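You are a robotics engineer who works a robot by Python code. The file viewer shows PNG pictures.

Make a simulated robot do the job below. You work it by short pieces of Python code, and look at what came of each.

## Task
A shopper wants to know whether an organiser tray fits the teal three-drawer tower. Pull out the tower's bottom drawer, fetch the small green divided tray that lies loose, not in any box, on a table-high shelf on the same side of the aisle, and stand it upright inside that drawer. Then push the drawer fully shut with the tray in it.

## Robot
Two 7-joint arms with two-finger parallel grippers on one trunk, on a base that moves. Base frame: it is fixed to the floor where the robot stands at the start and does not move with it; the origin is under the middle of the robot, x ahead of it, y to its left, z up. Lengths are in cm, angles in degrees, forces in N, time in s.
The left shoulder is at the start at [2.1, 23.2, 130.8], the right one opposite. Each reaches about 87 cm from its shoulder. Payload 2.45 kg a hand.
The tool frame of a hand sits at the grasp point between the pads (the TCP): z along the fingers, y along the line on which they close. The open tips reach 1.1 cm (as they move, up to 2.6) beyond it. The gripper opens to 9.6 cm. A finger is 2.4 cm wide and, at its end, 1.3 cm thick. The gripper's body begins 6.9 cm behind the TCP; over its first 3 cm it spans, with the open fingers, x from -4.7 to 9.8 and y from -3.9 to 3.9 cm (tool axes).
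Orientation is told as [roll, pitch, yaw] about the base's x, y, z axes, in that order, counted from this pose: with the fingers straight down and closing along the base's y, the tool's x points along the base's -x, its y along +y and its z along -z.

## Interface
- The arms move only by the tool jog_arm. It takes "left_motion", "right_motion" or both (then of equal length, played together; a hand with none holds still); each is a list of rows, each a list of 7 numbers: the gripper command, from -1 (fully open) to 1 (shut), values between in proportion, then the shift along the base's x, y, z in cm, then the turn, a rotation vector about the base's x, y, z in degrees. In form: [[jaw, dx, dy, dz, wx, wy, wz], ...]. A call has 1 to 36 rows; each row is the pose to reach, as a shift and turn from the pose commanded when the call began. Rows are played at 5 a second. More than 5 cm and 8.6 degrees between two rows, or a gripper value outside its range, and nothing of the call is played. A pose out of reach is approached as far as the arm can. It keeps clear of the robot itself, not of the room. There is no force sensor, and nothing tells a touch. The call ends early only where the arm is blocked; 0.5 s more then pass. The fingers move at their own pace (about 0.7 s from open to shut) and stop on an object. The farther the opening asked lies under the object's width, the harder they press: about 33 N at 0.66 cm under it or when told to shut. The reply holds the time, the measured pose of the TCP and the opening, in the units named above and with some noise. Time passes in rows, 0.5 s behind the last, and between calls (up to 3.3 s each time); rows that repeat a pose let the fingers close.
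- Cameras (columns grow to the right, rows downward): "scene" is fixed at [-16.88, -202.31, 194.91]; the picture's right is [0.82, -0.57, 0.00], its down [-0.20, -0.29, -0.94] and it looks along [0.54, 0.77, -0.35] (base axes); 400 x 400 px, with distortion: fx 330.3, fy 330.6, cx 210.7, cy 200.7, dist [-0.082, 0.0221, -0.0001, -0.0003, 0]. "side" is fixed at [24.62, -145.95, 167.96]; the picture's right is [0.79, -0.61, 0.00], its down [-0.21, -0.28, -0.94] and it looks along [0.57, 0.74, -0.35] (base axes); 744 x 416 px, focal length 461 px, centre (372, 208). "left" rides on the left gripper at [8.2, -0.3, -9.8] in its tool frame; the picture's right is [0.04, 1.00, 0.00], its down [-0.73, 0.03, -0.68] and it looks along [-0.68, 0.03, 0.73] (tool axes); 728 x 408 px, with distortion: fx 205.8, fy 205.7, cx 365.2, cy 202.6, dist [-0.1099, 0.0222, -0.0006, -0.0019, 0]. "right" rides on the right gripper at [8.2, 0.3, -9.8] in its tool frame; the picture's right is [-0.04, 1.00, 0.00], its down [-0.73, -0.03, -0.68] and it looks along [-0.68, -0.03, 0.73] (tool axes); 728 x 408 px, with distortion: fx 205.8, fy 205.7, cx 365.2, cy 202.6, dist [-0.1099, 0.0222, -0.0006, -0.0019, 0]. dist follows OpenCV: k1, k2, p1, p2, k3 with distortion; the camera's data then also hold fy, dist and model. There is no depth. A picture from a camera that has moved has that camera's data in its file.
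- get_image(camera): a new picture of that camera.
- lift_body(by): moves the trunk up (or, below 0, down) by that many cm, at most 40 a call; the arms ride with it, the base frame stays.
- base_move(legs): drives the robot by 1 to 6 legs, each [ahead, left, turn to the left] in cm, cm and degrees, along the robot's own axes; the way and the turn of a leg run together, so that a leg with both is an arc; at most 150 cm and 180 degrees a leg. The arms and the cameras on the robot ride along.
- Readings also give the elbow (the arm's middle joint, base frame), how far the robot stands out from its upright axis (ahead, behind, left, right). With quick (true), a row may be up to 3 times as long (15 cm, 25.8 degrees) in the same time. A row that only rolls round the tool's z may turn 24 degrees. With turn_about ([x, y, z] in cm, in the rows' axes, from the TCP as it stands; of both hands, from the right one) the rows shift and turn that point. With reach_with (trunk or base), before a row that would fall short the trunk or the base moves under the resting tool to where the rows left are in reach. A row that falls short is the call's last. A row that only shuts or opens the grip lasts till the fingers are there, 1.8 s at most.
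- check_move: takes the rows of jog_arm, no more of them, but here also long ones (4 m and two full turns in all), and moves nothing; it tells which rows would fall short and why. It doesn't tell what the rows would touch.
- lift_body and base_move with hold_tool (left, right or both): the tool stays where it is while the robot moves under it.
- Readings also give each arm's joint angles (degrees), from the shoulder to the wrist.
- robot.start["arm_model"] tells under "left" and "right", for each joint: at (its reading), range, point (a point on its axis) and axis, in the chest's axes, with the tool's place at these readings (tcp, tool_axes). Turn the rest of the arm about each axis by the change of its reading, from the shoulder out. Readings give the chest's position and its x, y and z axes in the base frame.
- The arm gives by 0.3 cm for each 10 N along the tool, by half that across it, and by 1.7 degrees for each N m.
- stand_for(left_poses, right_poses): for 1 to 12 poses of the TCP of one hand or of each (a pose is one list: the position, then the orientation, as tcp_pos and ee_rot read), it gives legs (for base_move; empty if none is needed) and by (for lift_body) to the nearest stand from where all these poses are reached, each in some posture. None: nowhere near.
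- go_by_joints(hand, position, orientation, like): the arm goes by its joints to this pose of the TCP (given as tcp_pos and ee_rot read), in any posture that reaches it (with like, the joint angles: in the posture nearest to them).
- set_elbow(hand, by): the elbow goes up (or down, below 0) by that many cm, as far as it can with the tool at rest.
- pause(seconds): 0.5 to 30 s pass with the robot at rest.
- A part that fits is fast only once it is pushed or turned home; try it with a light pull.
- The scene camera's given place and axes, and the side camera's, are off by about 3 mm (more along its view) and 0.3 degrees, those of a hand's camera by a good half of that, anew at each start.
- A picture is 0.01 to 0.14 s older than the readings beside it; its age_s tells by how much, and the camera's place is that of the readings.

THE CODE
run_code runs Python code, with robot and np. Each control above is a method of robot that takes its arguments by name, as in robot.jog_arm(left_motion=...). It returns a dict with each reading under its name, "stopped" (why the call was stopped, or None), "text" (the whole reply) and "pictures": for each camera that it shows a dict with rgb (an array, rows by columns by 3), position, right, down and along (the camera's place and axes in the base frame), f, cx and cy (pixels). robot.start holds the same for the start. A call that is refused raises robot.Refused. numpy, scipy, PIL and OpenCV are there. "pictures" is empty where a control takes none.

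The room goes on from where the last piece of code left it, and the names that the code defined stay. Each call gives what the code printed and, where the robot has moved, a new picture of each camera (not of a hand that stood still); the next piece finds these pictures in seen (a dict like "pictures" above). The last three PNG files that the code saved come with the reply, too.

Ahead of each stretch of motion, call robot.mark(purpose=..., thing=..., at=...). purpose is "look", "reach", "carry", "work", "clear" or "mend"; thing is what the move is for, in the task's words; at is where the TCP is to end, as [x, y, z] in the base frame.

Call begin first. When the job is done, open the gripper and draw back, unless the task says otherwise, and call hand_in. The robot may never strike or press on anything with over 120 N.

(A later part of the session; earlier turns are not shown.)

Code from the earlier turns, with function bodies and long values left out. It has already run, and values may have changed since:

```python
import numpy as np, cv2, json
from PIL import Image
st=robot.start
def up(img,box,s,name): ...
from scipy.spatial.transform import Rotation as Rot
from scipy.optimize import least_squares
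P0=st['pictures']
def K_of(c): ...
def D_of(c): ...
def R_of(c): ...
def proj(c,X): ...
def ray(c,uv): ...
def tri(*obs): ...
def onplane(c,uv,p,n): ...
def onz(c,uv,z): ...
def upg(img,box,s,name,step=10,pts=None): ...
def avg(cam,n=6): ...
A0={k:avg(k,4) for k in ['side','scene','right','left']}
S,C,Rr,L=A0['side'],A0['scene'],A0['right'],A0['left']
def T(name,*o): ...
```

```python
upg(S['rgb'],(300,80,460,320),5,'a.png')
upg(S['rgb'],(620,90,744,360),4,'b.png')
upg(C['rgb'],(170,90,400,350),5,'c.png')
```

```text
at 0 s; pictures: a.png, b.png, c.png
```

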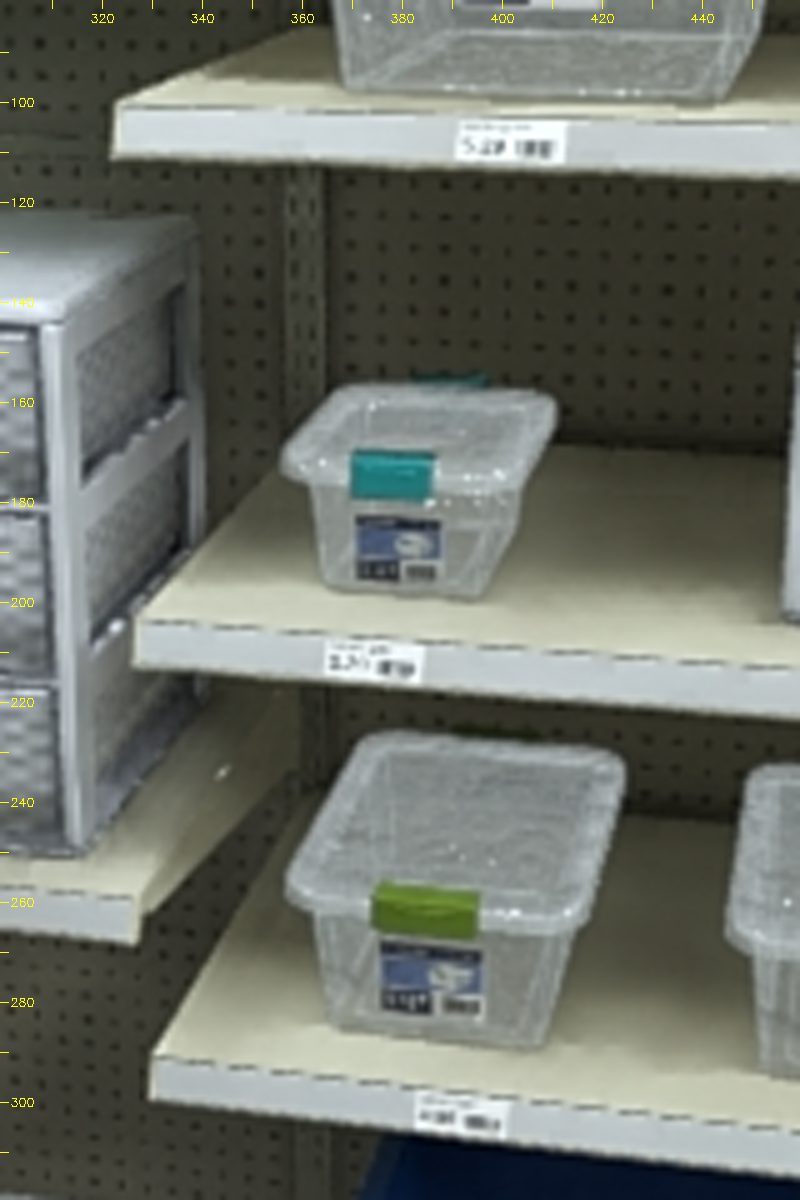

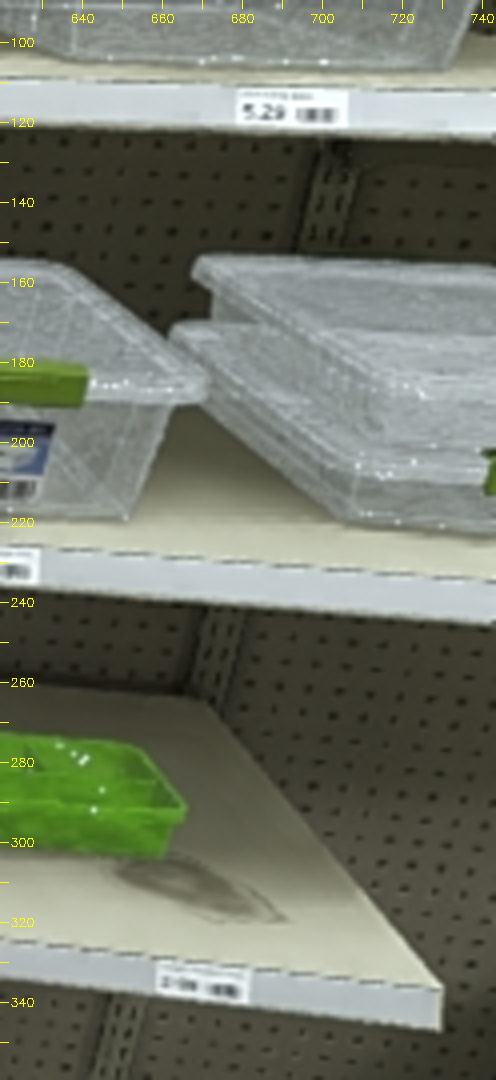

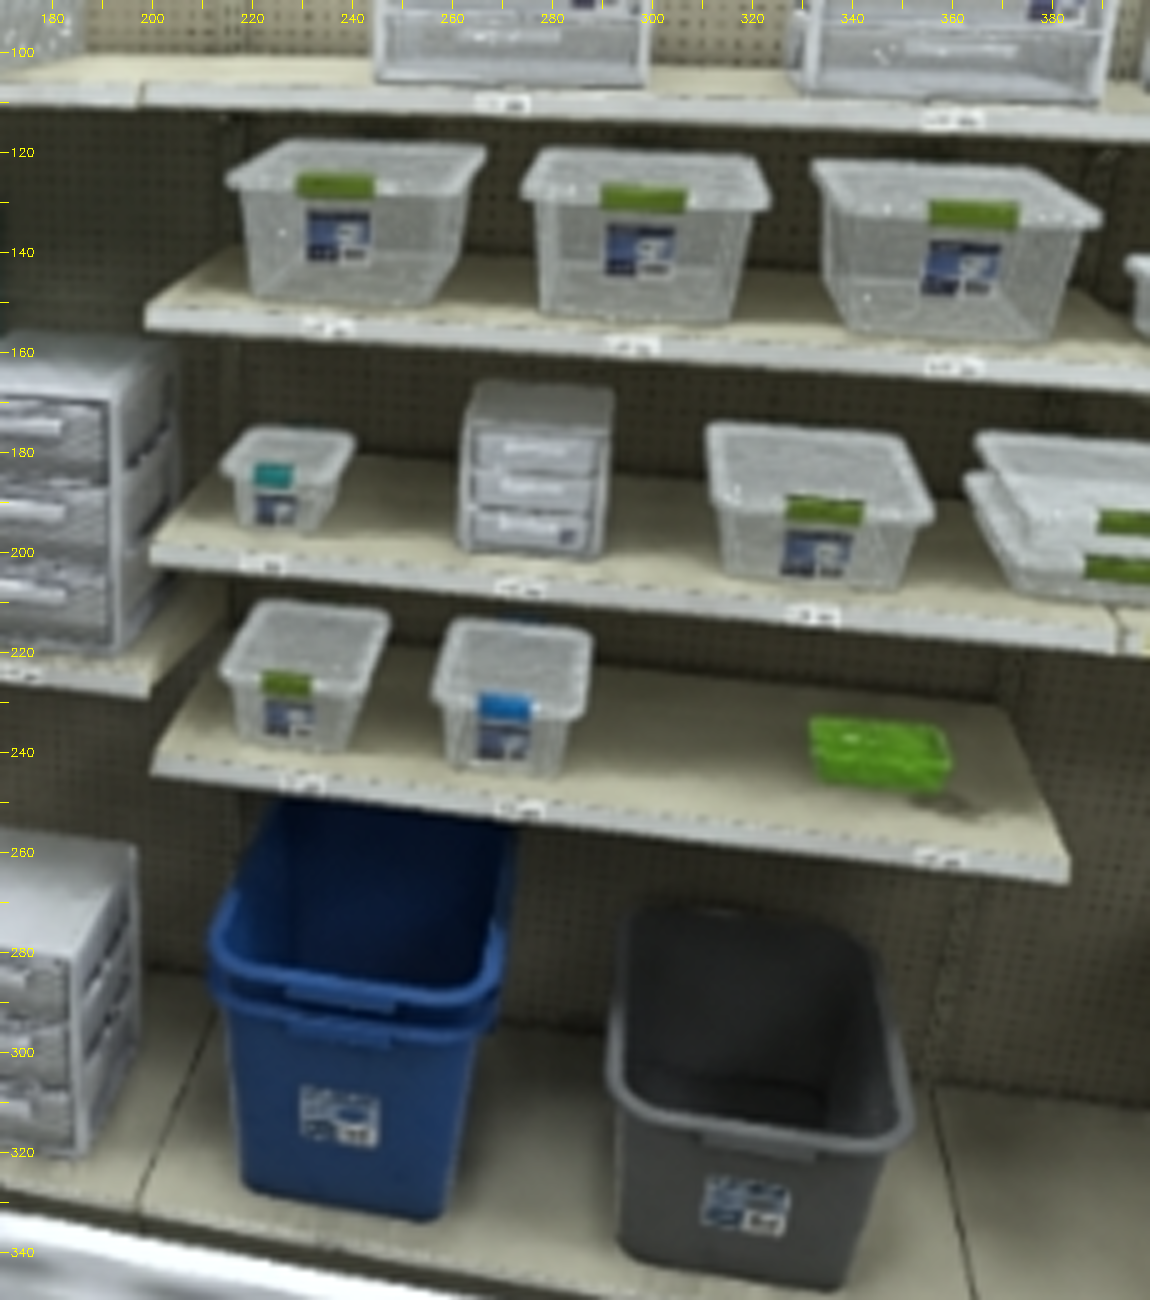

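```python
zs=98.2
e1=onz(S,(28,229.5),zs); e2=onz(S,(327.3,259),zs); print(e1,e2,np.degrees(np.arctan2(*(e2-e1)[[1,0]])))
for uv in [(130,238.7),(180,243.8),(250,251.3)]: print(onz(S,uv,zs))
for uv in [(400,168),(450,135.6),(520,92.5)]: print('r',onz(Rr,uv,zs))
for uv in [(350,100),(460,10)]: print('l',onz(L,uv,zs))
T('shelf98 right end',(S,(327.3,259)),(C,(199.5,225)))
T('shelf tray left end',(S,(330,290.5)),(C,(199.7,241)))
T('shelf tray right end',(S,(730,335.7)),(C,(383.5,260.7)))
T('shelf above left end',(S,(326.3,203.3)),(C,(199.5,198.5)))
T('shelf above2 left end',(S,(322.5,99.5)),(C,(198.7,151)))
T('tray shelf back right',(S,(670,264.3)),(C,(370,230.7)))
T('tray fr top',(S,(666,291.5)),(C,(359.8,242)))
T('tray bl top',(S,(599.5,272)),(C,(331.3,233)))
T('tray fr bottom',(S,(660,304)),(C,(357.5,248.3)))
```

```text
[18.54 64.73 98.2 ] [ 96.84 -26.69  98.2 ] -49.41911478166836
[47.95 31.42 98.2 ]
[61.25 15.66 98.2 ]
[78.71 -5.42 98.2 ]
r [70.8   1.68 98.2 ]
r [60.64 14.71 98.2 ]
r [49.15 30.28 98.2 ]
l [46.42 32.18 98.2 ]
l [30.13 50.94 98.2 ]
shelf98 right end [100.89 -20.08  94.3 ] [ 0.09  0.07 -0.18 -0.15]
shelf tray left end [105.35 -13.69  77.04] [-0.1  -0.05  0.21  0.1 ]
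shelf tray right end [ 175.28 -119.59   86.71] [ 0.03 -0.08 -0.06  0.18]
shelf above left end [ 97.55 -26.15 117.59] [-0.08  0.31  0.18 -0.66]
shelf above2 left end [ 94.31 -31.39 151.18] [-0.28  0.1   0.61 -0.22]
tray shelf back right [209.43 -90.15  86.93] [-0.02  0.12  0.04 -0.23]
tray fr top [ 177.2  -100.64   91.69] [-0.02  0.08  0.05 -0.17]
tray bl top [171.05 -81.94  92.69] [-0.01  0.06  0.03 -0.12]
tray fr bottom [177.19 -99.87  86.66] [-0.05  0.16  0.11 -0.33]
at 0 s; pictures: none, as the robot has not moved
```

```python
HA=40.5
def Rz(d): return Rot.from_euler('z',d,degrees=True).as_matrix()
RA=Rz(HA)
def toA(X): return np.array(X,float)@RA
def frA(X): return np.array(X,float)@RA.T
nA=RA[:,0]
print('edge',toA(e1),toA(e2))
for nm,X in dict(bl=[49.89,32.83,98.77],br=[74.24,3.99,99.11],gl=[49.78,32.32,117.61],gr=[74.37,4,117.43],h1=[55.57,20.39,110.9],h2=[55.72,20.49,113.59],h3=[55.69,20.75,129.33]).items(): print(nm,toA(X))
af=56.3
def ona(c,uv,a): return toA(onplane(c,uv,frA([a,0,0]),nA))
for nm,c,uv in [('tray shelf L top',S,(330,290.5)),('L bot',S,(329.7,299.3)),('R top',S,(730,335.7)),('R bot',S,(729.7,347)),('above L top',S,(326.3,203.3)),('above L bot',S,(326,213)),('above R top',S,(740,234)),('above R bot',S,(740,245)),('ab2',S,(322.5,99.5)),('ab2R',S,(740,112)),
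  ('sc L',C,(199.7,241)),('sc R',C,(383.5,260.7)),('top shelf',C,(198,106.5)),('top shelf b',C,(198,111))]:
    print(nm,ona(c,uv,af))
zt=87.0
for nm,uv in [('fl',(607.5,299.5)),('fr',(660,304)),('bl',(599.7,285)),('shelf br',(670,264.3))]: print(nm,toA(onz(S,uv,zt)))
for h in (4,4.5,5,5.5):
  print(h,[toA(onz(S,uv,zt+h)) for uv in [(606.5,288.3),(667,292),(653.5,275.5),(598.5,271.3)]])
for nm,uv in [('fl',(333.3,246)),('fr',(357.5,248.3))]: print(nm,toA(onz(C,uv,zt)))
# handle
for nm,uv in [('tl',(154.5,201.8)),('bl',(155.5,209.2)),('tr',(185,204)),('br',(185.3,211.5))]: print(nm,ona(S,uv,55.6))
print('robot',toA([0,0,0]),'L',toA(st['left_tcp_pos']),'R',toA(st['right_tcp_pos']),toA(st['left_elbow']),toA(st['right_elbow']),toA(C['position']),toA(S['position']))
```

```text
edge [56.14 37.18 98.2 ] [ 56.31 -83.19  98.2 ]
bl [59.26 -7.44 98.77]
br [ 59.04 -45.18  99.11]
gl [ 58.84  -7.75 117.61]
gr [ 59.15 -45.26 117.43]
h1 [ 55.5  -20.59 110.9 ]
h2 [ 55.68 -20.61 113.59]
h3 [ 55.82 -20.39 129.33]
tray shelf L top [ 56.3  -83.74  86.23]
L bot [ 56.3  -83.52  82.72]
R top [  56.3  -205.19   86.25]
R bot [  56.3  -206.03   82.43]
above L top [ 56.3  -83.56 118.03]
above L bot [ 56.3  -83.34 114.7 ]
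above R top [  56.3  -199.96  118.06]
above R bot [  56.3  -200.74  114.88]
ab2 [ 56.3  -83.56 150.56]
ab2R [  56.3  -192.04  150.38]
sc L [ 56.3  -83.11  85.26]
sc R [  56.3  -205.     86.47]
top shelf [ 56.3  -83.12 177.69]
top shelf b [ 56.3  -83.09 174.98]
fl [  68.73 -174.94   87.  ]
fr [  69.36 -190.81   87.  ]
bl [  78.32 -174.71   87.  ]
shelf br [ 100.63 -204.54   87.  ]
4 [array([  68.87, -174.01,   91.  ]), array([  70.46, -192.42,   91.  ]), array([  81.53, -191.99,   91.  ]), array([  80.8 , -174.24,   91.  ])]
4.5 [array([  67.93, -173.7 ,   91.5 ]), array([  69.51, -192.  ,   91.5 ]), array([  80.51, -191.57,   91.5 ]), array([  79.78, -173.93,   91.5 ])]
5 [array([  66.99, -173.4 ,   92.  ]), array([  68.55, -191.57,   92.  ]), array([  79.48, -191.15,   92.  ]), array([  78.76, -173.63,   92.  ])]
5.5 [array([  66.05, -173.09,   92.5 ]), array([  67.6 , -191.15,   92.5 ]), array([  78.46, -190.72,   92.5 ]), array([  77.75, -173.32,   92.5 ])]
fl [  68.24 -174.77   87.  ]
fr [  68.7  -190.73   87.  ]
tl [ 55.6  -21.32 114.12]
bl [ 55.6  -21.2  111.36]
tr [ 55.6  -33.14 114.2 ]
br [ 55.6  -32.82 111.43]
robot [0. 0. 0.] L [ 54.44  -0.45 133.65] R [ 28.99 -34.69 140.69] [ 40.3   28.46 152.18] [  2.1  -45.2  146.95] [-144.23 -142.88  194.91] [ -76.07 -126.97  167.96]
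at 0 s; pictures: none, as the robot has not moved
```

```python
upg(C['rgb'],(0,280,200,400),6,'a.png')
upg(Rr['rgb'],(0,0,440,408),2.5 if False else 3,'b.png',step=20)
upg(C['rgb'],(0,70,130,260),6,'c.png')
def onb(c,uv,b): return toA(onplane(c,uv,frA([0,b,0]),RA[:,1]))
for uv in [(262,64),(267,121),(210,77),(218,90),(260,82),(222.5,131)]: print(uv,onb(S,uv,-45.2))
```

```text
(262, 64) [ 99.37 -45.2  157.88]
(267, 121) [ 99.81 -45.2  135.57]
(210, 77) [ 60.71 -45.2  155.97]
(218, 90) [ 64.61 -45.2  151.57]
(260, 82) [ 96.28 -45.2  151.33]
(222.5, 131) [ 64.52 -45.2  138.12]
at 0 s; pictures: a.png, b.png, c.png
```

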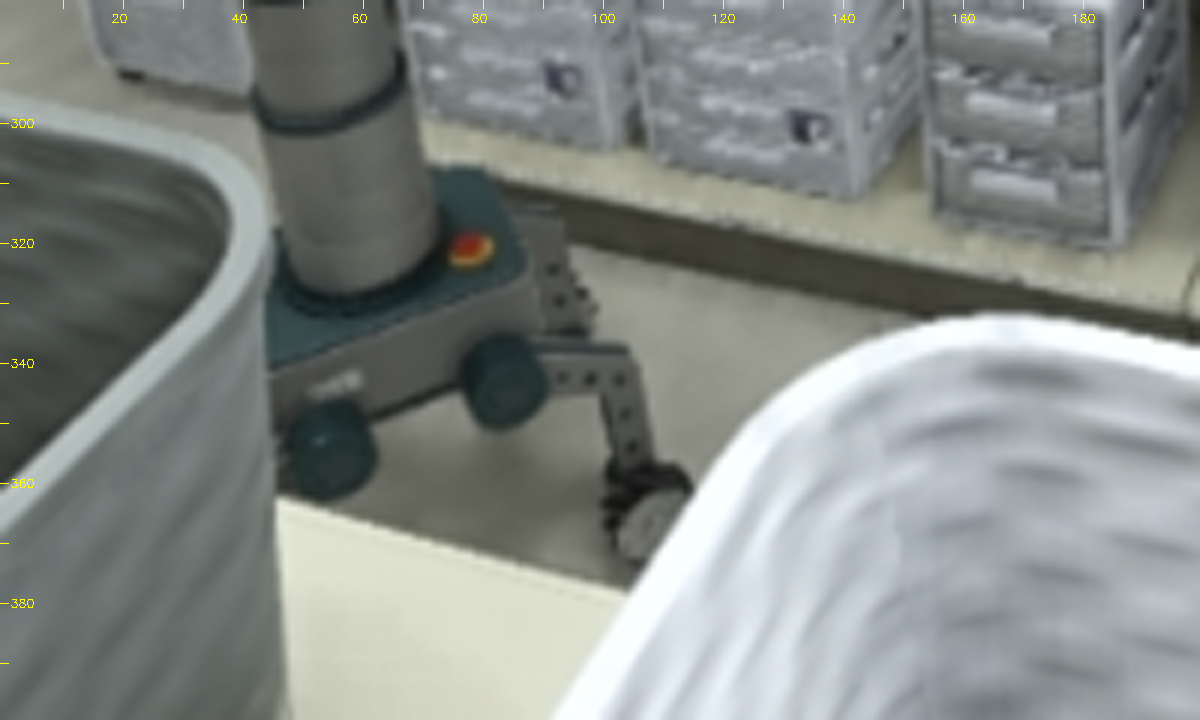

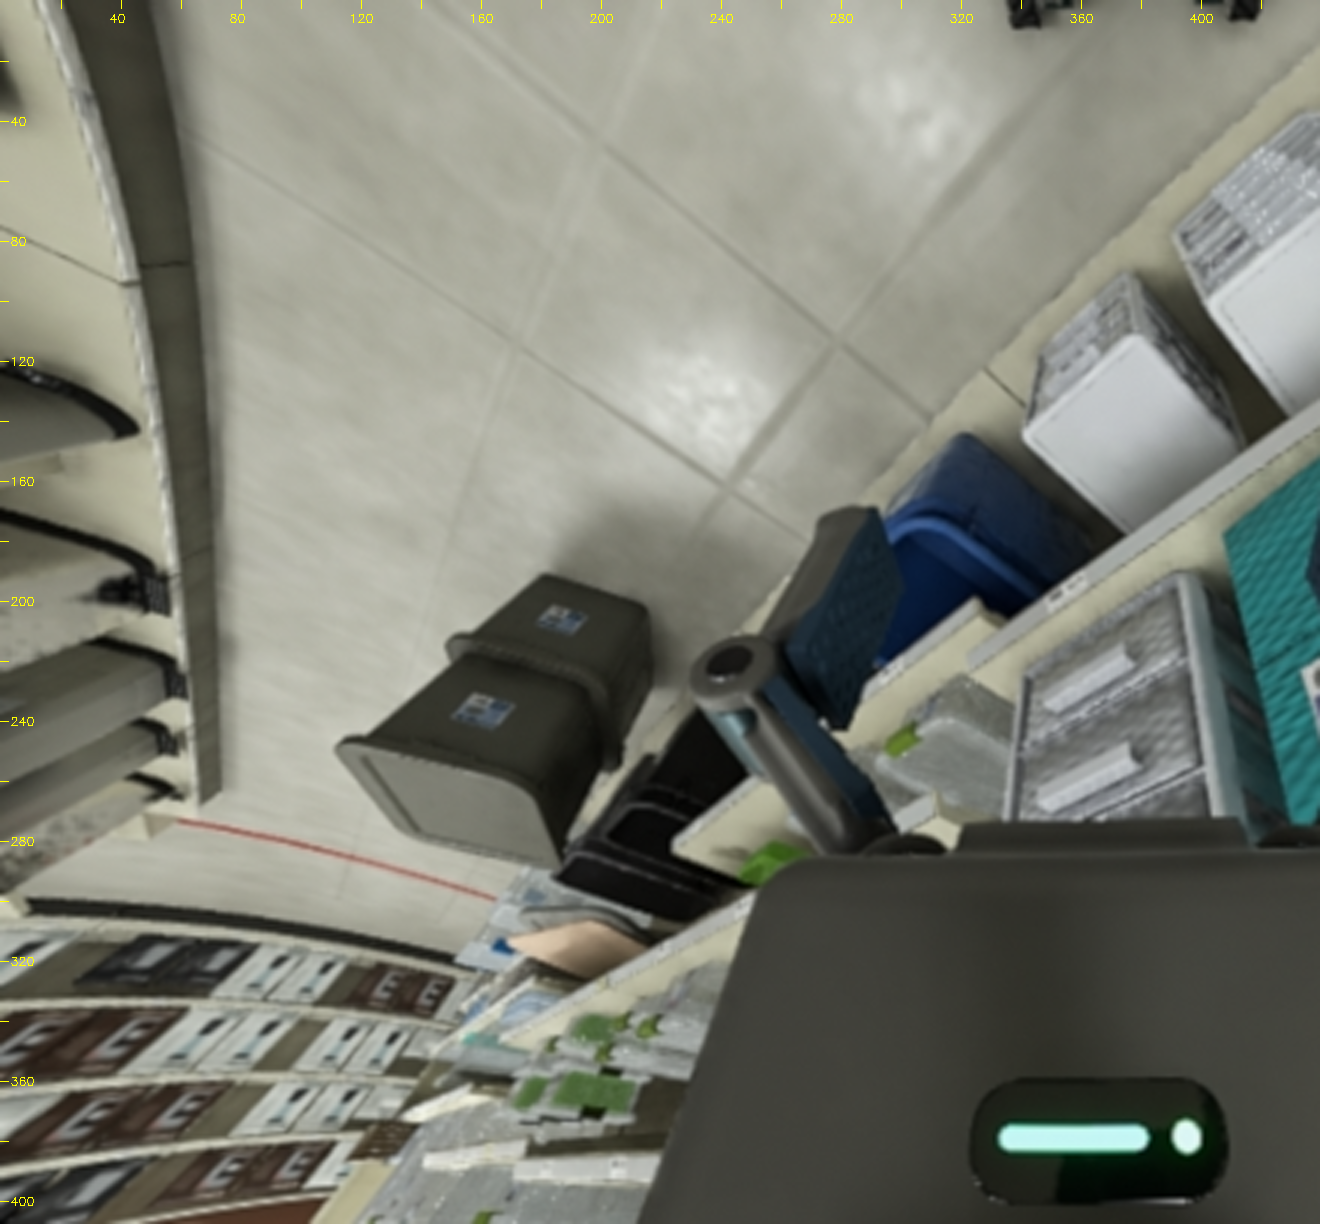

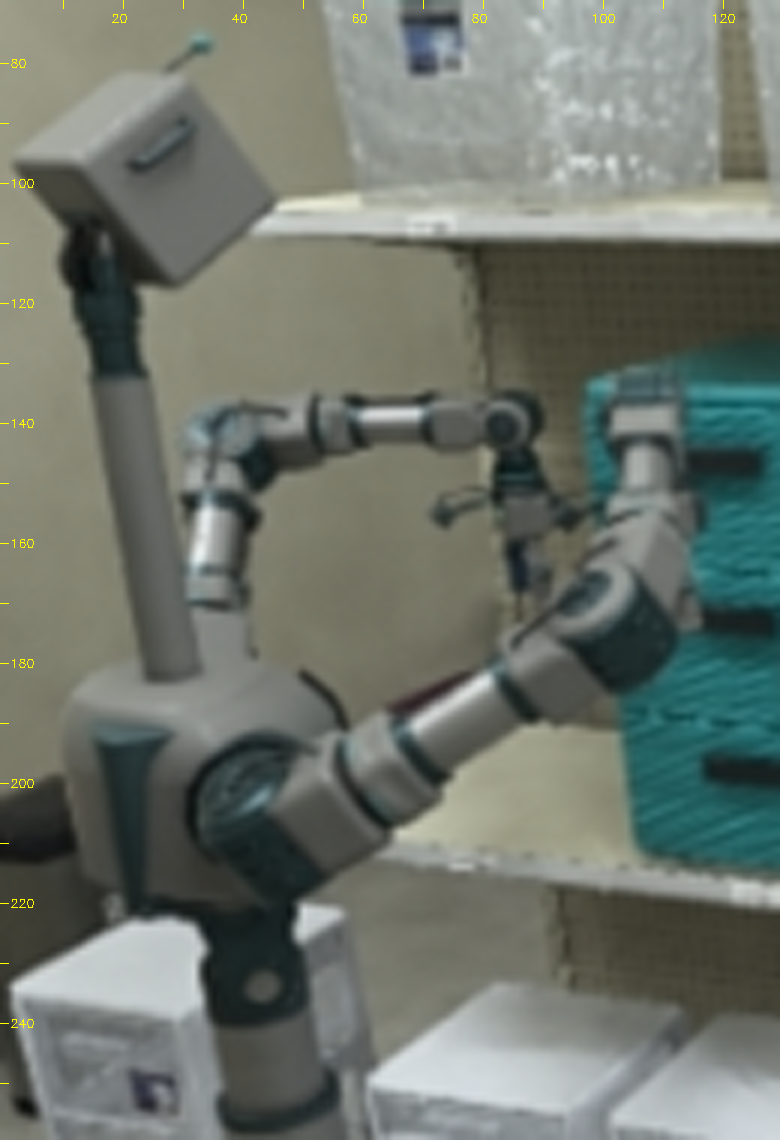

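```python
for nm,c,uv,z in [('tote fl',Rr,(181,190.5),0),('tote fr',Rr,(215,200),0),('opp kick',Rr,(63,87),0),('opp kick',Rr,(71,182),0),('opp kick',Rr,(73,263),0),('opp kick',Rr,(52,5),0),('opp deck',Rr,(46,93),15),
   ('wheel R',Rr,(342,8),6),('wheel L',Rr,(414,6),6),('deck',Rr,(329,122.5),15),('deck',Rr,(430,23),15),('kick',C,(100,321.5),0),('kick',C,(150,331.5),0),('deck',C,(197,330),15),('deck',C,(120,313),15),('wheel',C,(108,367),6),('blue bin lip',C,(238,290),58),('cart',C,(22,292),0)]:
    print(nm,toA(onz(c,uv,z)),onz(c,uv,z))
for z in (70,80,90): print(z,toA(onz(Rr,(112,247),z)),toA(onz(Rr,(180,266),z)),toA(onz(Rr,(187,287),z)))
T('deck seam',(Rr,(329,122.5)),(C,(197.3,330)))
print(toA(_) if False else '')
T('tray shelf R',(Rr,(224,281.5)),(S,(730,335.7)))
T('tray shelf L',(Rr,(327,200)),(S,(330,290.5)))
```

```text
tote fl [ -15.02 -250.65   -0.  ] [ 151.36 -200.35   -0.  ]
tote fr [  16.33 -235.95    0.  ] [ 165.65 -168.81    0.  ]
opp kick [-102.76 -205.57    0.  ] [  55.37 -223.05    0.  ]
opp kick [-102.14 -327.72    0.  ] [ 135.17 -315.54    0.  ]
opp kick [-102.88 -574.35    0.  ] [ 294.78 -503.55    0.  ]
opp kick [-101.57 -149.77    0.  ] [  20.04 -179.85    0.  ]
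opp deck [ -96.64 -200.74   15.  ] [  56.89 -215.41   15.  ]
wheel R [  8.01 -32.45   6.  ] [ 27.16 -19.47   6.  ]
wheel L [33.24 -3.2   6.  ] [27.35 19.16  6.  ]
deck [ 44.68 -82.5   15.  ] [ 87.55 -33.72  15.  ]
deck [43.89 -2.6  15.  ] [35.06 26.52 15.  ]
kick [48.06  4.63  0.  ] [33.54 34.73  0.  ]
kick [ 48.56 -41.71   0.  ] [64.01 -0.17  0.  ]
deck [ 44.49 -83.46  15.  ] [ 88.03 -34.57  15.  ]
deck [ 46.77 -17.06  15.  ] [46.64 17.4  15.  ]
wheel [  2.15 -30.71   6.  ] [ 21.58 -21.95   6.  ]
blue bin lip [  43.43 -113.85   58.  ] [106.96 -58.37  58.  ]
cart [ 63.5  101.91   0.  ] [-17.9  118.73   0.  ]
70 [ -22.8  -259.57   70.  ] [  24.78 -245.64   70.  ] [  41.2  -290.04   70.  ]
80 [ -17.11 -230.93   80.  ] [  24.55 -218.74   80.  ] [  38.93 -257.62   80.  ]
90 [ -11.43 -202.29   90.  ] [  24.31 -191.83   90.  ] [  36.65 -225.19   90.  ]
deck seam [ 88.22 -33.98  14.17] [-0.06  0.5  -0.5   0.3 ]

tray shelf R [ 176.38 -119.4    85.69] [ 0.13  2.98 -0.39  1.13]
tray shelf L [ 96.87 -26.41  85.04] [ 0.2   3.96 -1.79  2.49]
at 0 s; pictures: none, as the robot has not moved
```

```python
print(proj(C,[Rr['position'],L['position']]))
AM=st['arm_model']
def fk(side,q,full=False):
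    m=AM[side]; R=np.eye(3); t=np.zeros(3); pts=[]
    for i in range(7):
        ax=np.array(m['axis'][i],float); ax/=np.linalg.norm(ax); p=np.array(m['point'][i],float)
        pts.append(R@p+t)
        Ri=Rot.from_rotvec(ax*np.radians(q[i]-m['at'][i])).as_matrix()
        t=R@(p-Ri@p)+t; R=R@Ri
    P=R@np.array(m['tcp'])+t; O=R@np.array(m['tool_axes']).T
    return (P,O,np.array(pts)) if full else (P,O)
R0=np.diag([-1.,1,-1])
def eul2R(e): return Rot.from_euler('xyz',e,degrees=True).as_matrix()@R0
def R2eul(R): return Rot.from_matrix(R@R0).as_euler('xyz',degrees=True)
def toolR(z,x):
    z=np.array(z,float);z/=np.linalg.norm(z);x=np.array(x,float);x-=z*(x@z);x/=np.linalg.norm(x);return np.stack([x,np.cross(z,x),z],1)
def ik(side,P,O,q0,w=0.02):
    rg=np.array(AM[side]['range'])
    def f(q):
        p,o=fk(side,q); return np.concatenate([p-P,Rot.from_matrix(o@O.T).as_rotvec()*30,w*(q-q0)*0.1])
    r=least_squares(f,np.clip(q0,rg[:,0]+1,rg[:,1]-1),bounds=(rg[:,0],rg[:,1]))
    return r.x,np.linalg.norm(r.fun[:6])
def sols(side,P,O,n=40,seed=0):
    rg=np.array(AM[side]['range']); g=np.random.default_rng(seed); out=[]
    for i in range(n):
        q,e=ik(side,np.array(P,float),O,g.uniform(rg[:,0],rg[:,1]),0.002)
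        if e<0.1: out.append((q,np.min(np.minimum(q-rg[:,0],rg[:,1]-q)),fk(side,q,True)[2][3]))
    out.sort(key=lambda o:-o[1]); return out
ch=np.array([0.5,0,130.7])
# handle, left hand, robot at a0,b0
a0,b0=-18,-38
for nm,x in [('cam left',[0,1,0]),('cam right',[0,-1,0])]:
  for a in (56,31):
    print(nm,a)
    for q,m,el in sols('left',np.array([a-a0,-26.5-b0,112.3])-ch,toolR([1,0,0],x),20)[:5]: print('  ',q.round(0),round(m),el.round(0))
th=np.radians(40)
for nm,x in [('cam top',[1,0,1]),('cam below',[-1,0,-1])]:
    print(nm)
    for q,m,el in sols('right',np.array([72-2,-23,91])-ch+[0,0,10],toolR([np.sin(th),0,-np.cos(th)],x),30)[:8]: print('  ',q.round(0),round(m),el.round(0))
```

```text
[[ 95.49 157.36]
 [ 74.7  156.6 ]]
cam left 56
   [  76.   24. -100.   76.  -21.  -57.   22.] 47 [33. 34. -8.]
   [ 60.  23. -73.  76. -30. -50.   4.] 46 [ 30.  34. -15.]
   [ 38.   5. -29.  76. -38. -32. -34.] 28 [ 25.  25. -25.]
   [ 33. -15.  -0.  76. -25. -20. -79.] 8 [ 22.  14. -26.]
   [ 33. -19.   6.  76. 163.  18.  87.] 1 [ 22.  12. -25.]
cam left 31
   [ 42.  39. -77. 129. -39. -82.  -7.] 15 [ 21.  43. -20.]
   [  72.   38. -108.  129.  -29.  -96.   13.] 15 [ 28.  42. -10.]
   [ -9. -15. -14. 129. -23. -32. -88.] 8 [ -0.  13. -33.]
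   [-10. -21. -12. 129. 164.  30.  82.] 0 [ -1.  10. -32.]
   [ 105.   14. -147.  129.   -3. -108.   54.] 0 [35. 30.  7.]
cam right 56
   [ 42.  12. -40.  76. 143.  37. -23.] 21 [ 26.  28. -23.]
   [  72.   24.  -93.   76.  -24.  -55. -163.] 9 [ 32.  34. -10.]
   [  68.   24.  -86.   76.  -26.  -53. -167.] 5 [ 32.  34. -12.]
   [ 48.  17. -52.  76. -35. -42. 168.] 4 [ 28.  31. -21.]
   [  84.   22. -114.   76.  164.   59.   31.] 0 [34. 33. -4.]
cam right 31
   [ -4.  -0. -23. 129. -36. -41. 117.] 15 [  2.  22. -34.]
   [ 23.  32. -55. 129. 137.  70. -22.] 15 [ 15.  39. -27.]
   [  83.   34. -121.  129.  157.  101.   23.] 7 [31. 40. -5.]
   [ 38.  39. -72. 129. -40. -80. 170.] 2 [ 20.  42. -22.]
   [  65.   40. -101.  129.  -32.  -93. -172.] 0 [ 27.  43. -12.]
cam top
   [  76.   35.  -90.   74. -131.   51.   54.] 33 [ 31. -41.  -7.]
   [  47.   22.  -35.   74.   23.  -69. -154.] 18 [ 27. -34. -20.]
   [  51.   26.  -45.   74. -151.   66.   32.] 13 [ 28. -37. -18.]
   [ 46. -21.  32.  74. 157.  69. -24.] 2 [ 27. -13. -21.]
   [  44.   17.  -26.   74. -162.   71.   20.] 2 [ 27. -32. -22.]
   [  43.   15.  -23.   74. -164.   72.   18.] 0 [ 27. -31. -22.]
   [103. -23. 144.  74. 113.  25. -79.] 0 [ 34. -12.   5.]
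   [104. -22. 147.  74. 112.  23. -81.] 0 [ 34. -12.   6.]
cam below
   [ 58.  31. -58.  74.  36. -62.  39.] 53 [ 29. -39. -15.]
   [ 54.  29. -52.  74.  33. -64.  36.] 51 [ 28. -38. -16.]
   [ 49.  23. -39.  74.  26. -68.  28.] 46 [ 27. -35. -19.]
   [  87.   33. -110.   74. -124.   43. -117.] 37 [ 32. -40.  -2.]
   [  88.   33. -112.   74. -124.   42. -116.] 35 [ 32. -40.  -2.]
   [  63.   33.  -67.   74. -140.   59. -136.] 24 [ 29. -40. -13.]
   [ 40.  -2.   1.  74.  -2. -74.  -1.] 21 [ 26. -23. -24.]
   [ 40.  -2.   3.  74.  -2. -74.  -2.] 21 [ 26. -22. -24.]
at 0 s; pictures: none, as the robot has not moved
```

```python
def chestT(r):
    return np.array(r['chest position']),np.array(r['chest axes']).T
cp,cR=chestT(st)
p,o,pts=fk('right',st['right_joint angles'],True)
W=pts@cR.T+cp; print(W,p@cR.T+cp)
tcp=np.array(st['right_tcp_pos'])
marks=[tcp+[0,0,k] for k in (0,5,10,15,20,25)]+[tcp+[4.7,0,6.9],tcp+[-9.8,0,6.9]]+list(W[3:])
upg(S['rgb'],(0,40,160,210),7,'a.png',pts=proj(S,marks))
p,o,pts=fk('left',st['left_joint angles'],True); Wl=pts@cR.T+cp
tl=np.array(st['left_tcp_pos'])
upg(C['rgb'],(55,125,105,180),20,'b.png',pts=proj(C,[tl+[0,0,k] for k in (0,5,10,15,20,25)]+[tl+[4.7,0,6.9],tl+[-9.8,0,6.9]]),step=5)
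```

```text
[[  2.02 -16.14 130.83]
 [  2.02 -23.24 130.84]
 [ 10.51 -26.95 135.34]
 [ 30.92 -32.83 146.95]
 [ 36.72 -25.85 152.41]
 [ 44.    -7.79 161.62]
 [ 44.02  -7.79 156.12]] [ 44.06  -7.78 140.95]
at 0 s; pictures: a.png, b.png
```

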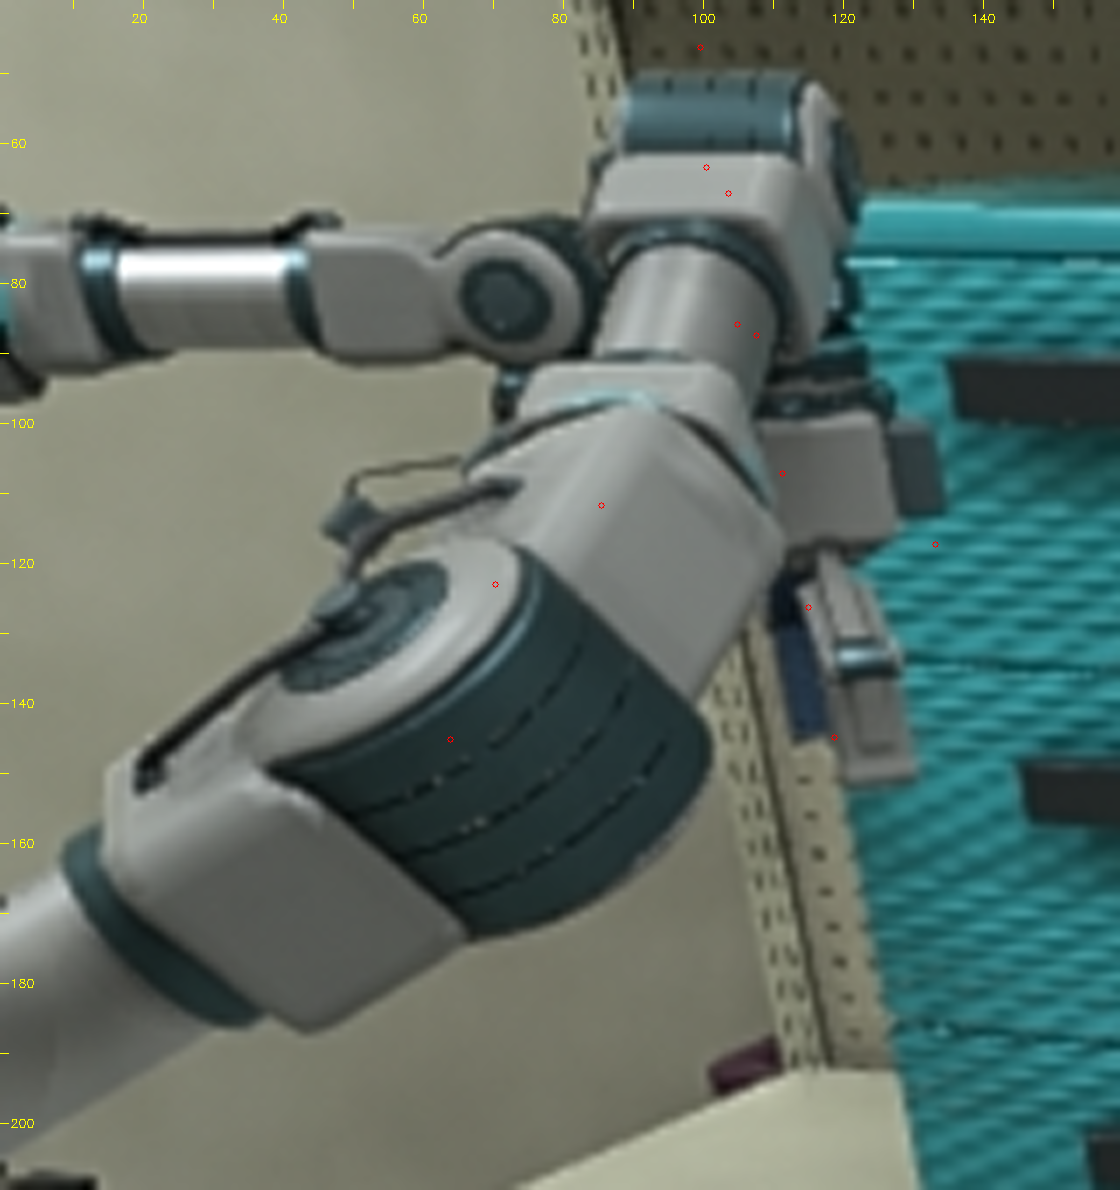

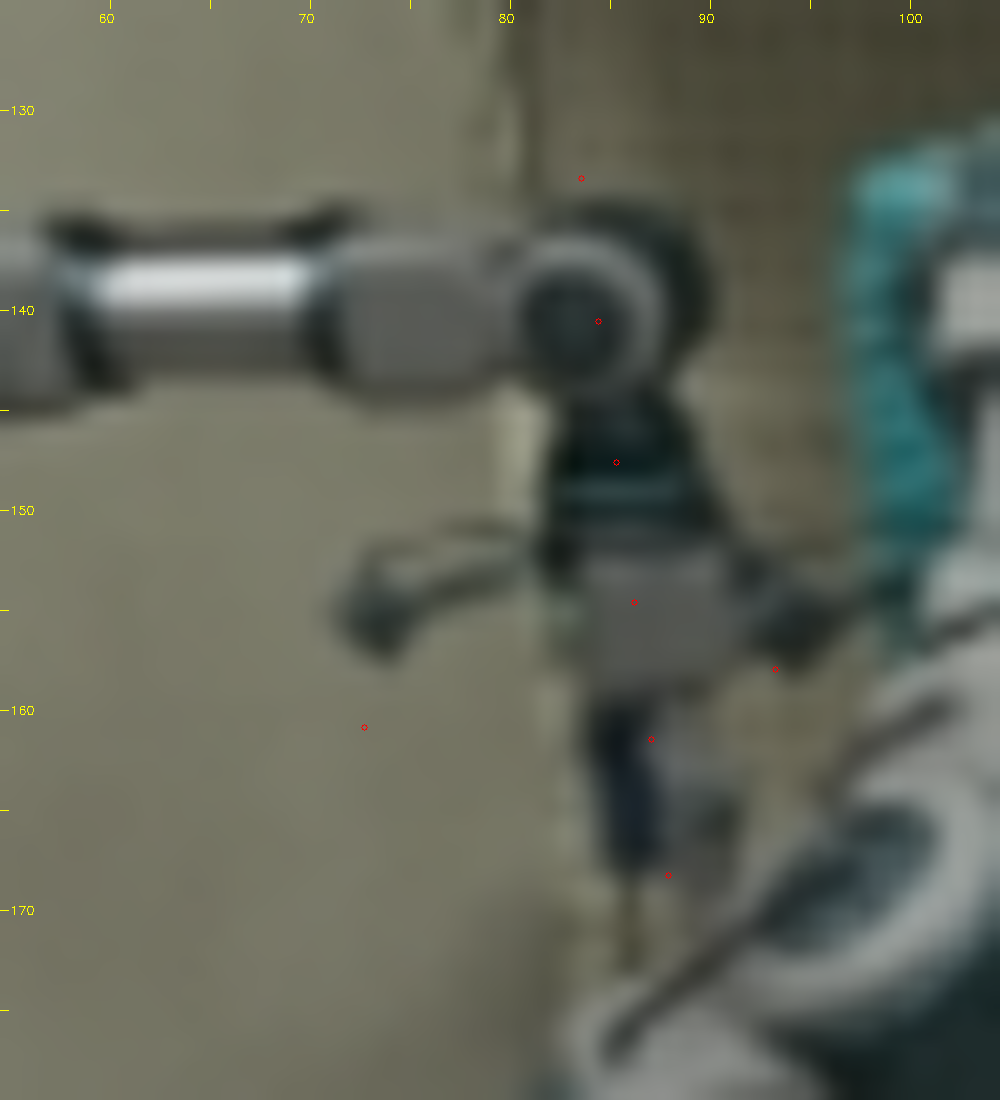

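```python
def arc_leg(cur,goal):
    # cur, goal: x,y,heading in base frame -> constant-twist leg
    d=Rz(-cur[2])[:2,:2]@(np.array(goal[:2])-np.array(cur[:2])); t=np.radians(goal[2]-cur[2])
    V=np.eye(2) if abs(t)<1e-4 else np.array([[np.sin(t),-(1-np.cos(t))],[1-np.cos(t),np.sin(t)]])/t
    v=np.linalg.solve(V,d); return [float(v[0]),float(v[1]),float(goal[2]-cur[2])]
a0,b0=-17,-11
g=frA([a0,b0,0]); leg=arc_leg(st['robot x, y, heading'],[g[0],g[1],HA]); print(leg)
Oh=toolR([1,0,0],[0,-1,0])
q0=np.array(st['right_joint angles'])
for a in (42,):
  Pc=np.array([a-a0,-26.4-b0,112.3])-ch
  for like in ([76,24,-100,76,21,-57,-22],[70,35,-100,100,21,-70,-15],[50,30,-70,100,30,-60,0]):
    q1,e=ik('right',Pc,Oh,np.array(like,float)); print(q1.round(0),e,fk('right',q1,True)[2][3])
    for s in np.linspace(0,1,7):
        p,o,pts=fk('right',q0+(q1-q0)*s,True); print('   ',p+ch+[a0,b0,0],o[:,2],o[:,0])
print(sols('right',Pc,toolR([1,0,0],[0,1,0]),30)[:6])
```

```text
[-12.433329977314855, -16.33454160816517, 40.6]
[ 66.  42. -94. 113. -27. -74.  11.] 0.0008849851335490418 [ 26.6  -44.27 -11.13]
    [ 27.01 -19.01 141.24] [ 0.01  0.   -1.  ] [-1.    0.   -0.01]
    [ 29.47 -10.36 135.16] [-0.03  0.47 -0.88] [-0.93  0.31  0.2 ]
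    [ 31.75  -4.19 132.8 ] [-0.    0.83 -0.56] [-0.63  0.43  0.65]
    [ 35.68  -2.56 131.74] [ 0.19  0.97 -0.18] [-0.12  0.2   0.97]
    [ 40.75  -6.34 128.73] [0.53 0.84 0.09] [ 0.33 -0.3   0.9 ]
    [ 44.05 -14.93 121.89] [0.86 0.49 0.14] [ 0.38 -0.8   0.46]
    [ 42.  -26.4 112.3] [ 1. -0. -0.] [-0. -1.  0.]
[ 67.  42. -96. 113. -27. -75.  12.] 0.0007790414422679731 [ 26.81 -44.24 -10.71]
    [ 27.01 -19.01 141.24] [ 0.01  0.   -1.  ] [-1.    0.   -0.01]
    [ 29.49 -10.36 135.16] [-0.03  0.47 -0.88] [-0.93  0.31  0.2 ]
    [ 31.78  -4.19 132.76] [-0.    0.83 -0.56] [-0.63  0.44  0.65]
    [ 35.71  -2.54 131.66] [ 0.19  0.96 -0.18] [-0.11  0.21  0.97]
    [ 40.77  -6.3  128.63] [0.53 0.84 0.09] [ 0.33 -0.3   0.89]
    [ 44.06 -14.89 121.81] [0.86 0.49 0.14] [ 0.38 -0.8   0.46]
    [ 42.  -26.4 112.3] [ 1. -0. -0.] [-0. -1.  0.]
[ 51.  41. -75. 113. -31. -68.  -0.] 0.0007936095253859001 [ 23.55 -43.8  -16.91]
    [ 27.01 -19.01 141.24] [ 0.01  0.   -1.  ] [-1.    0.   -0.01]
    [ 29.16 -10.09 135.1 ] [-0.06  0.5  -0.87] [-0.94  0.26  0.21]
    [ 31.1   -3.87 133.25] [-0.05  0.86 -0.51] [-0.67  0.35  0.65]
    [ 34.97  -2.51 132.85] [ 0.15  0.98 -0.09] [-0.19  0.12  0.97]
    [ 40.24  -6.64 130.15] [0.5  0.84 0.19] [ 0.25 -0.35  0.9 ]
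    [ 43.84 -15.3  122.97] [0.85 0.48 0.21] [ 0.34 -0.81  0.47]
    [ 42.  -26.4 112.3] [ 1.  0. -0.] [ 0. -1.  0.]
[(array([ 29.37,  31.75, -47.75, 113.08, 145.79,  56.61, -19.93]), np.float64(18.206462781648014), array([ 18.31, -39.55, -25.34])), (array([  72.36,   41.62, -101.71,  113.1 ,  -25.75,  -76.4 , -163.99]), np.float64(8.006783299699919), array([ 27.72, -44.  ,  -8.82])), (array([ 10.01,  -0.37, -13.62, 113.07, 156.58,  35.87, -68.66]), np.float64(7.419530673689906), array([ 10.54, -22.45, -33.15])), (array([  89.45,   36.1 , -123.19,  113.08,  160.69,   82.32,   30.51]), np.float64(3.311461784083633), array([ 30.76, -41.61,  -1.79])), (array([  7.82, -21.72,   2.06, 113.12,  -1.8 , -30.57,  69.66]), np.float64(1.2780230476076575), array([  9.01, -10.8 , -31.07])), (array([  8.42,  -8.91,  -7.32, 113.07, 164.  ,  32.7 , -84.25]), np.float64(4.809407897710116e-06), array([  9.61, -17.7 , -32.91]))]
at 0 s; pictures: none, as the robot has not moved
```

```python
Rh=RA@Oh
robot.mark(purpose='reach',thing="tower's bottom drawer handle",at=frA([55.3,-26.4,112.3]).tolist())
r=robot.base_move(legs=[leg]); print(r['text'])
def rows_to(r,side,way,start=None,maxd=4.5,maxa=8.0):
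    # way: list of (jaw,P(base),R(base),n rows or None)
    P0_=np.array(r[side+'_tcp_pos']) if start is None else start[0]; O0=eul2R(r[side+'_ee_rot']) if start is None else start[1]
    rows=[];Pp,Op=P0_,O0;jp=way[0][0]
    for w in way:
        j,P,O=w[:3]; P=np.array(P,float); rv=Rot.from_matrix(O@Op.T).as_rotvec()
        n=max(1,int(np.ceil(np.linalg.norm(P-Pp)/maxd)),int(np.ceil(np.degrees(np.linalg.norm(rv))/maxa)),w[3] if len(w)>3 else 0)
        for k in range(1,n+1):
            s=k/n; p=Pp+(P-Pp)*s; o=Rot.from_rotvec(rv*s).as_matrix()@Op
            rows.append([float(j)]+(p-P0_).tolist()+Rot.from_matrix(o@O0.T).as_rotvec(degrees=True).tolist())
        Pp,Op=P,O
    return rows
print('robot in A',toA([*r['robot x, y, heading'][:2],0]))
rows=rows_to(r,'right',[(-1,frA([42,-26.4,112.3]),Rh)])
print(len(rows)); print(robot.check_move(right_motion=rows)['text'])
```

```text
clock: 2.9
left_tcp_pos: [3.04, 34.45, 133.52]
left_ee_rot: [-0.1, 0.1, 40.5]
left_opening: 9.6
left_joint angles: [-18.5, 131.3, 32.4, 99.9, 129.3, -89.9, 28.6]
left_elbow: [-27.68, 25.36, 152.66]
right_tcp_pos: [33.04, 3.81, 140.68]
right_ee_rot: [-0.1, 0.1, 40.3]
right_opening: 9.62
right_joint angles: [118.2, 21.2, -77.2, 80.6, -65.8, 115.2, -112.0]
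right_elbow: [39.17, -24.5, 146.68]
trunk travel left (down, up): [-47.5, 9.2]
robot x, y, heading: [-5.57, -19.08, 40.5]
stands out: [49.5, 31.2, 56.4, 40.1]
chest position: [-5.55, -18.88, 130.79]
chest axes: [[0.7618, 0.6478, -0.0074], [-0.6478, 0.7618, -0.0017], [0.0045, 0.0061, 1.0]]
robot in A [-16.63 -10.89   0.  ]
16
right hand would fall short: row 15, 16 (row 15: joint 3, 5 at its end (1 is at the shoulder); short by 2.0 cm and 7.0 degrees; another posture of the arm reaches the last pose; with reach_with the robot looks for a place from which the rows are in reach)
at 3 s; pictures: scene, right, left, side
```

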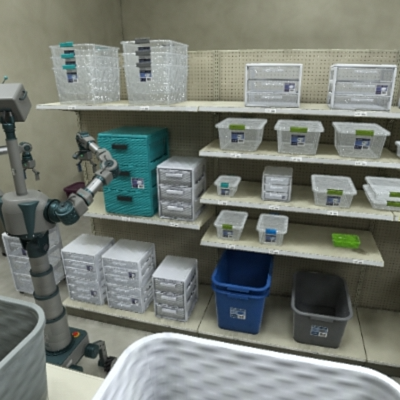

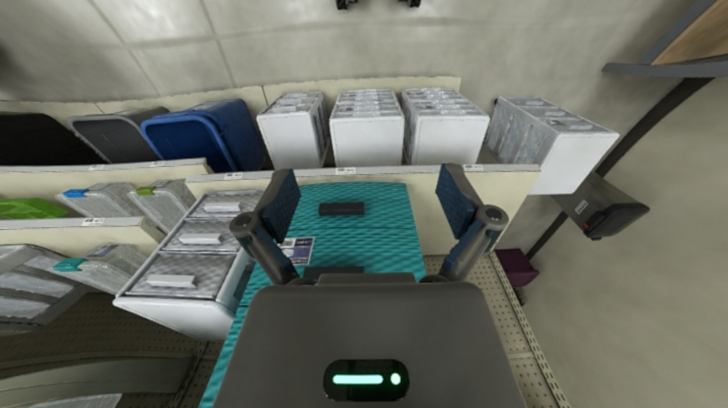

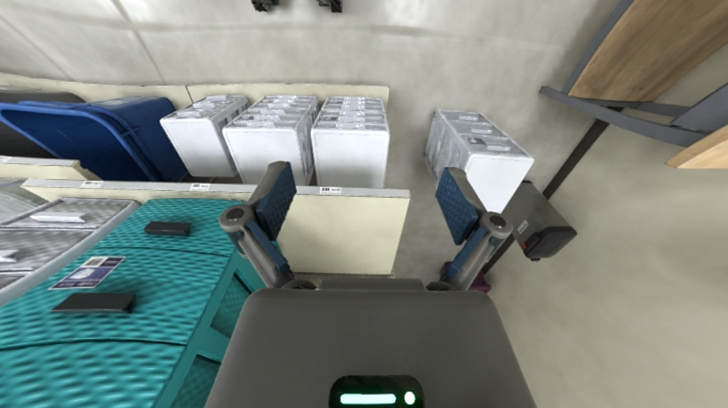

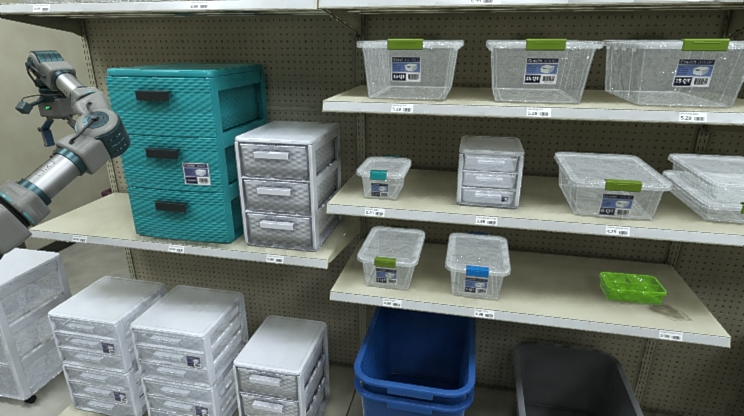

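```python
A1={k:avg(k,3) for k in ['side','right','left']}
upg(A1['right']['rgb'],(290,165,430,285),8,'a.png')
upg(A1['left']['rgb'],(40,185,240,325),6,'b.png')
```

```text
at 3 s; pictures: a.png, b.png
```

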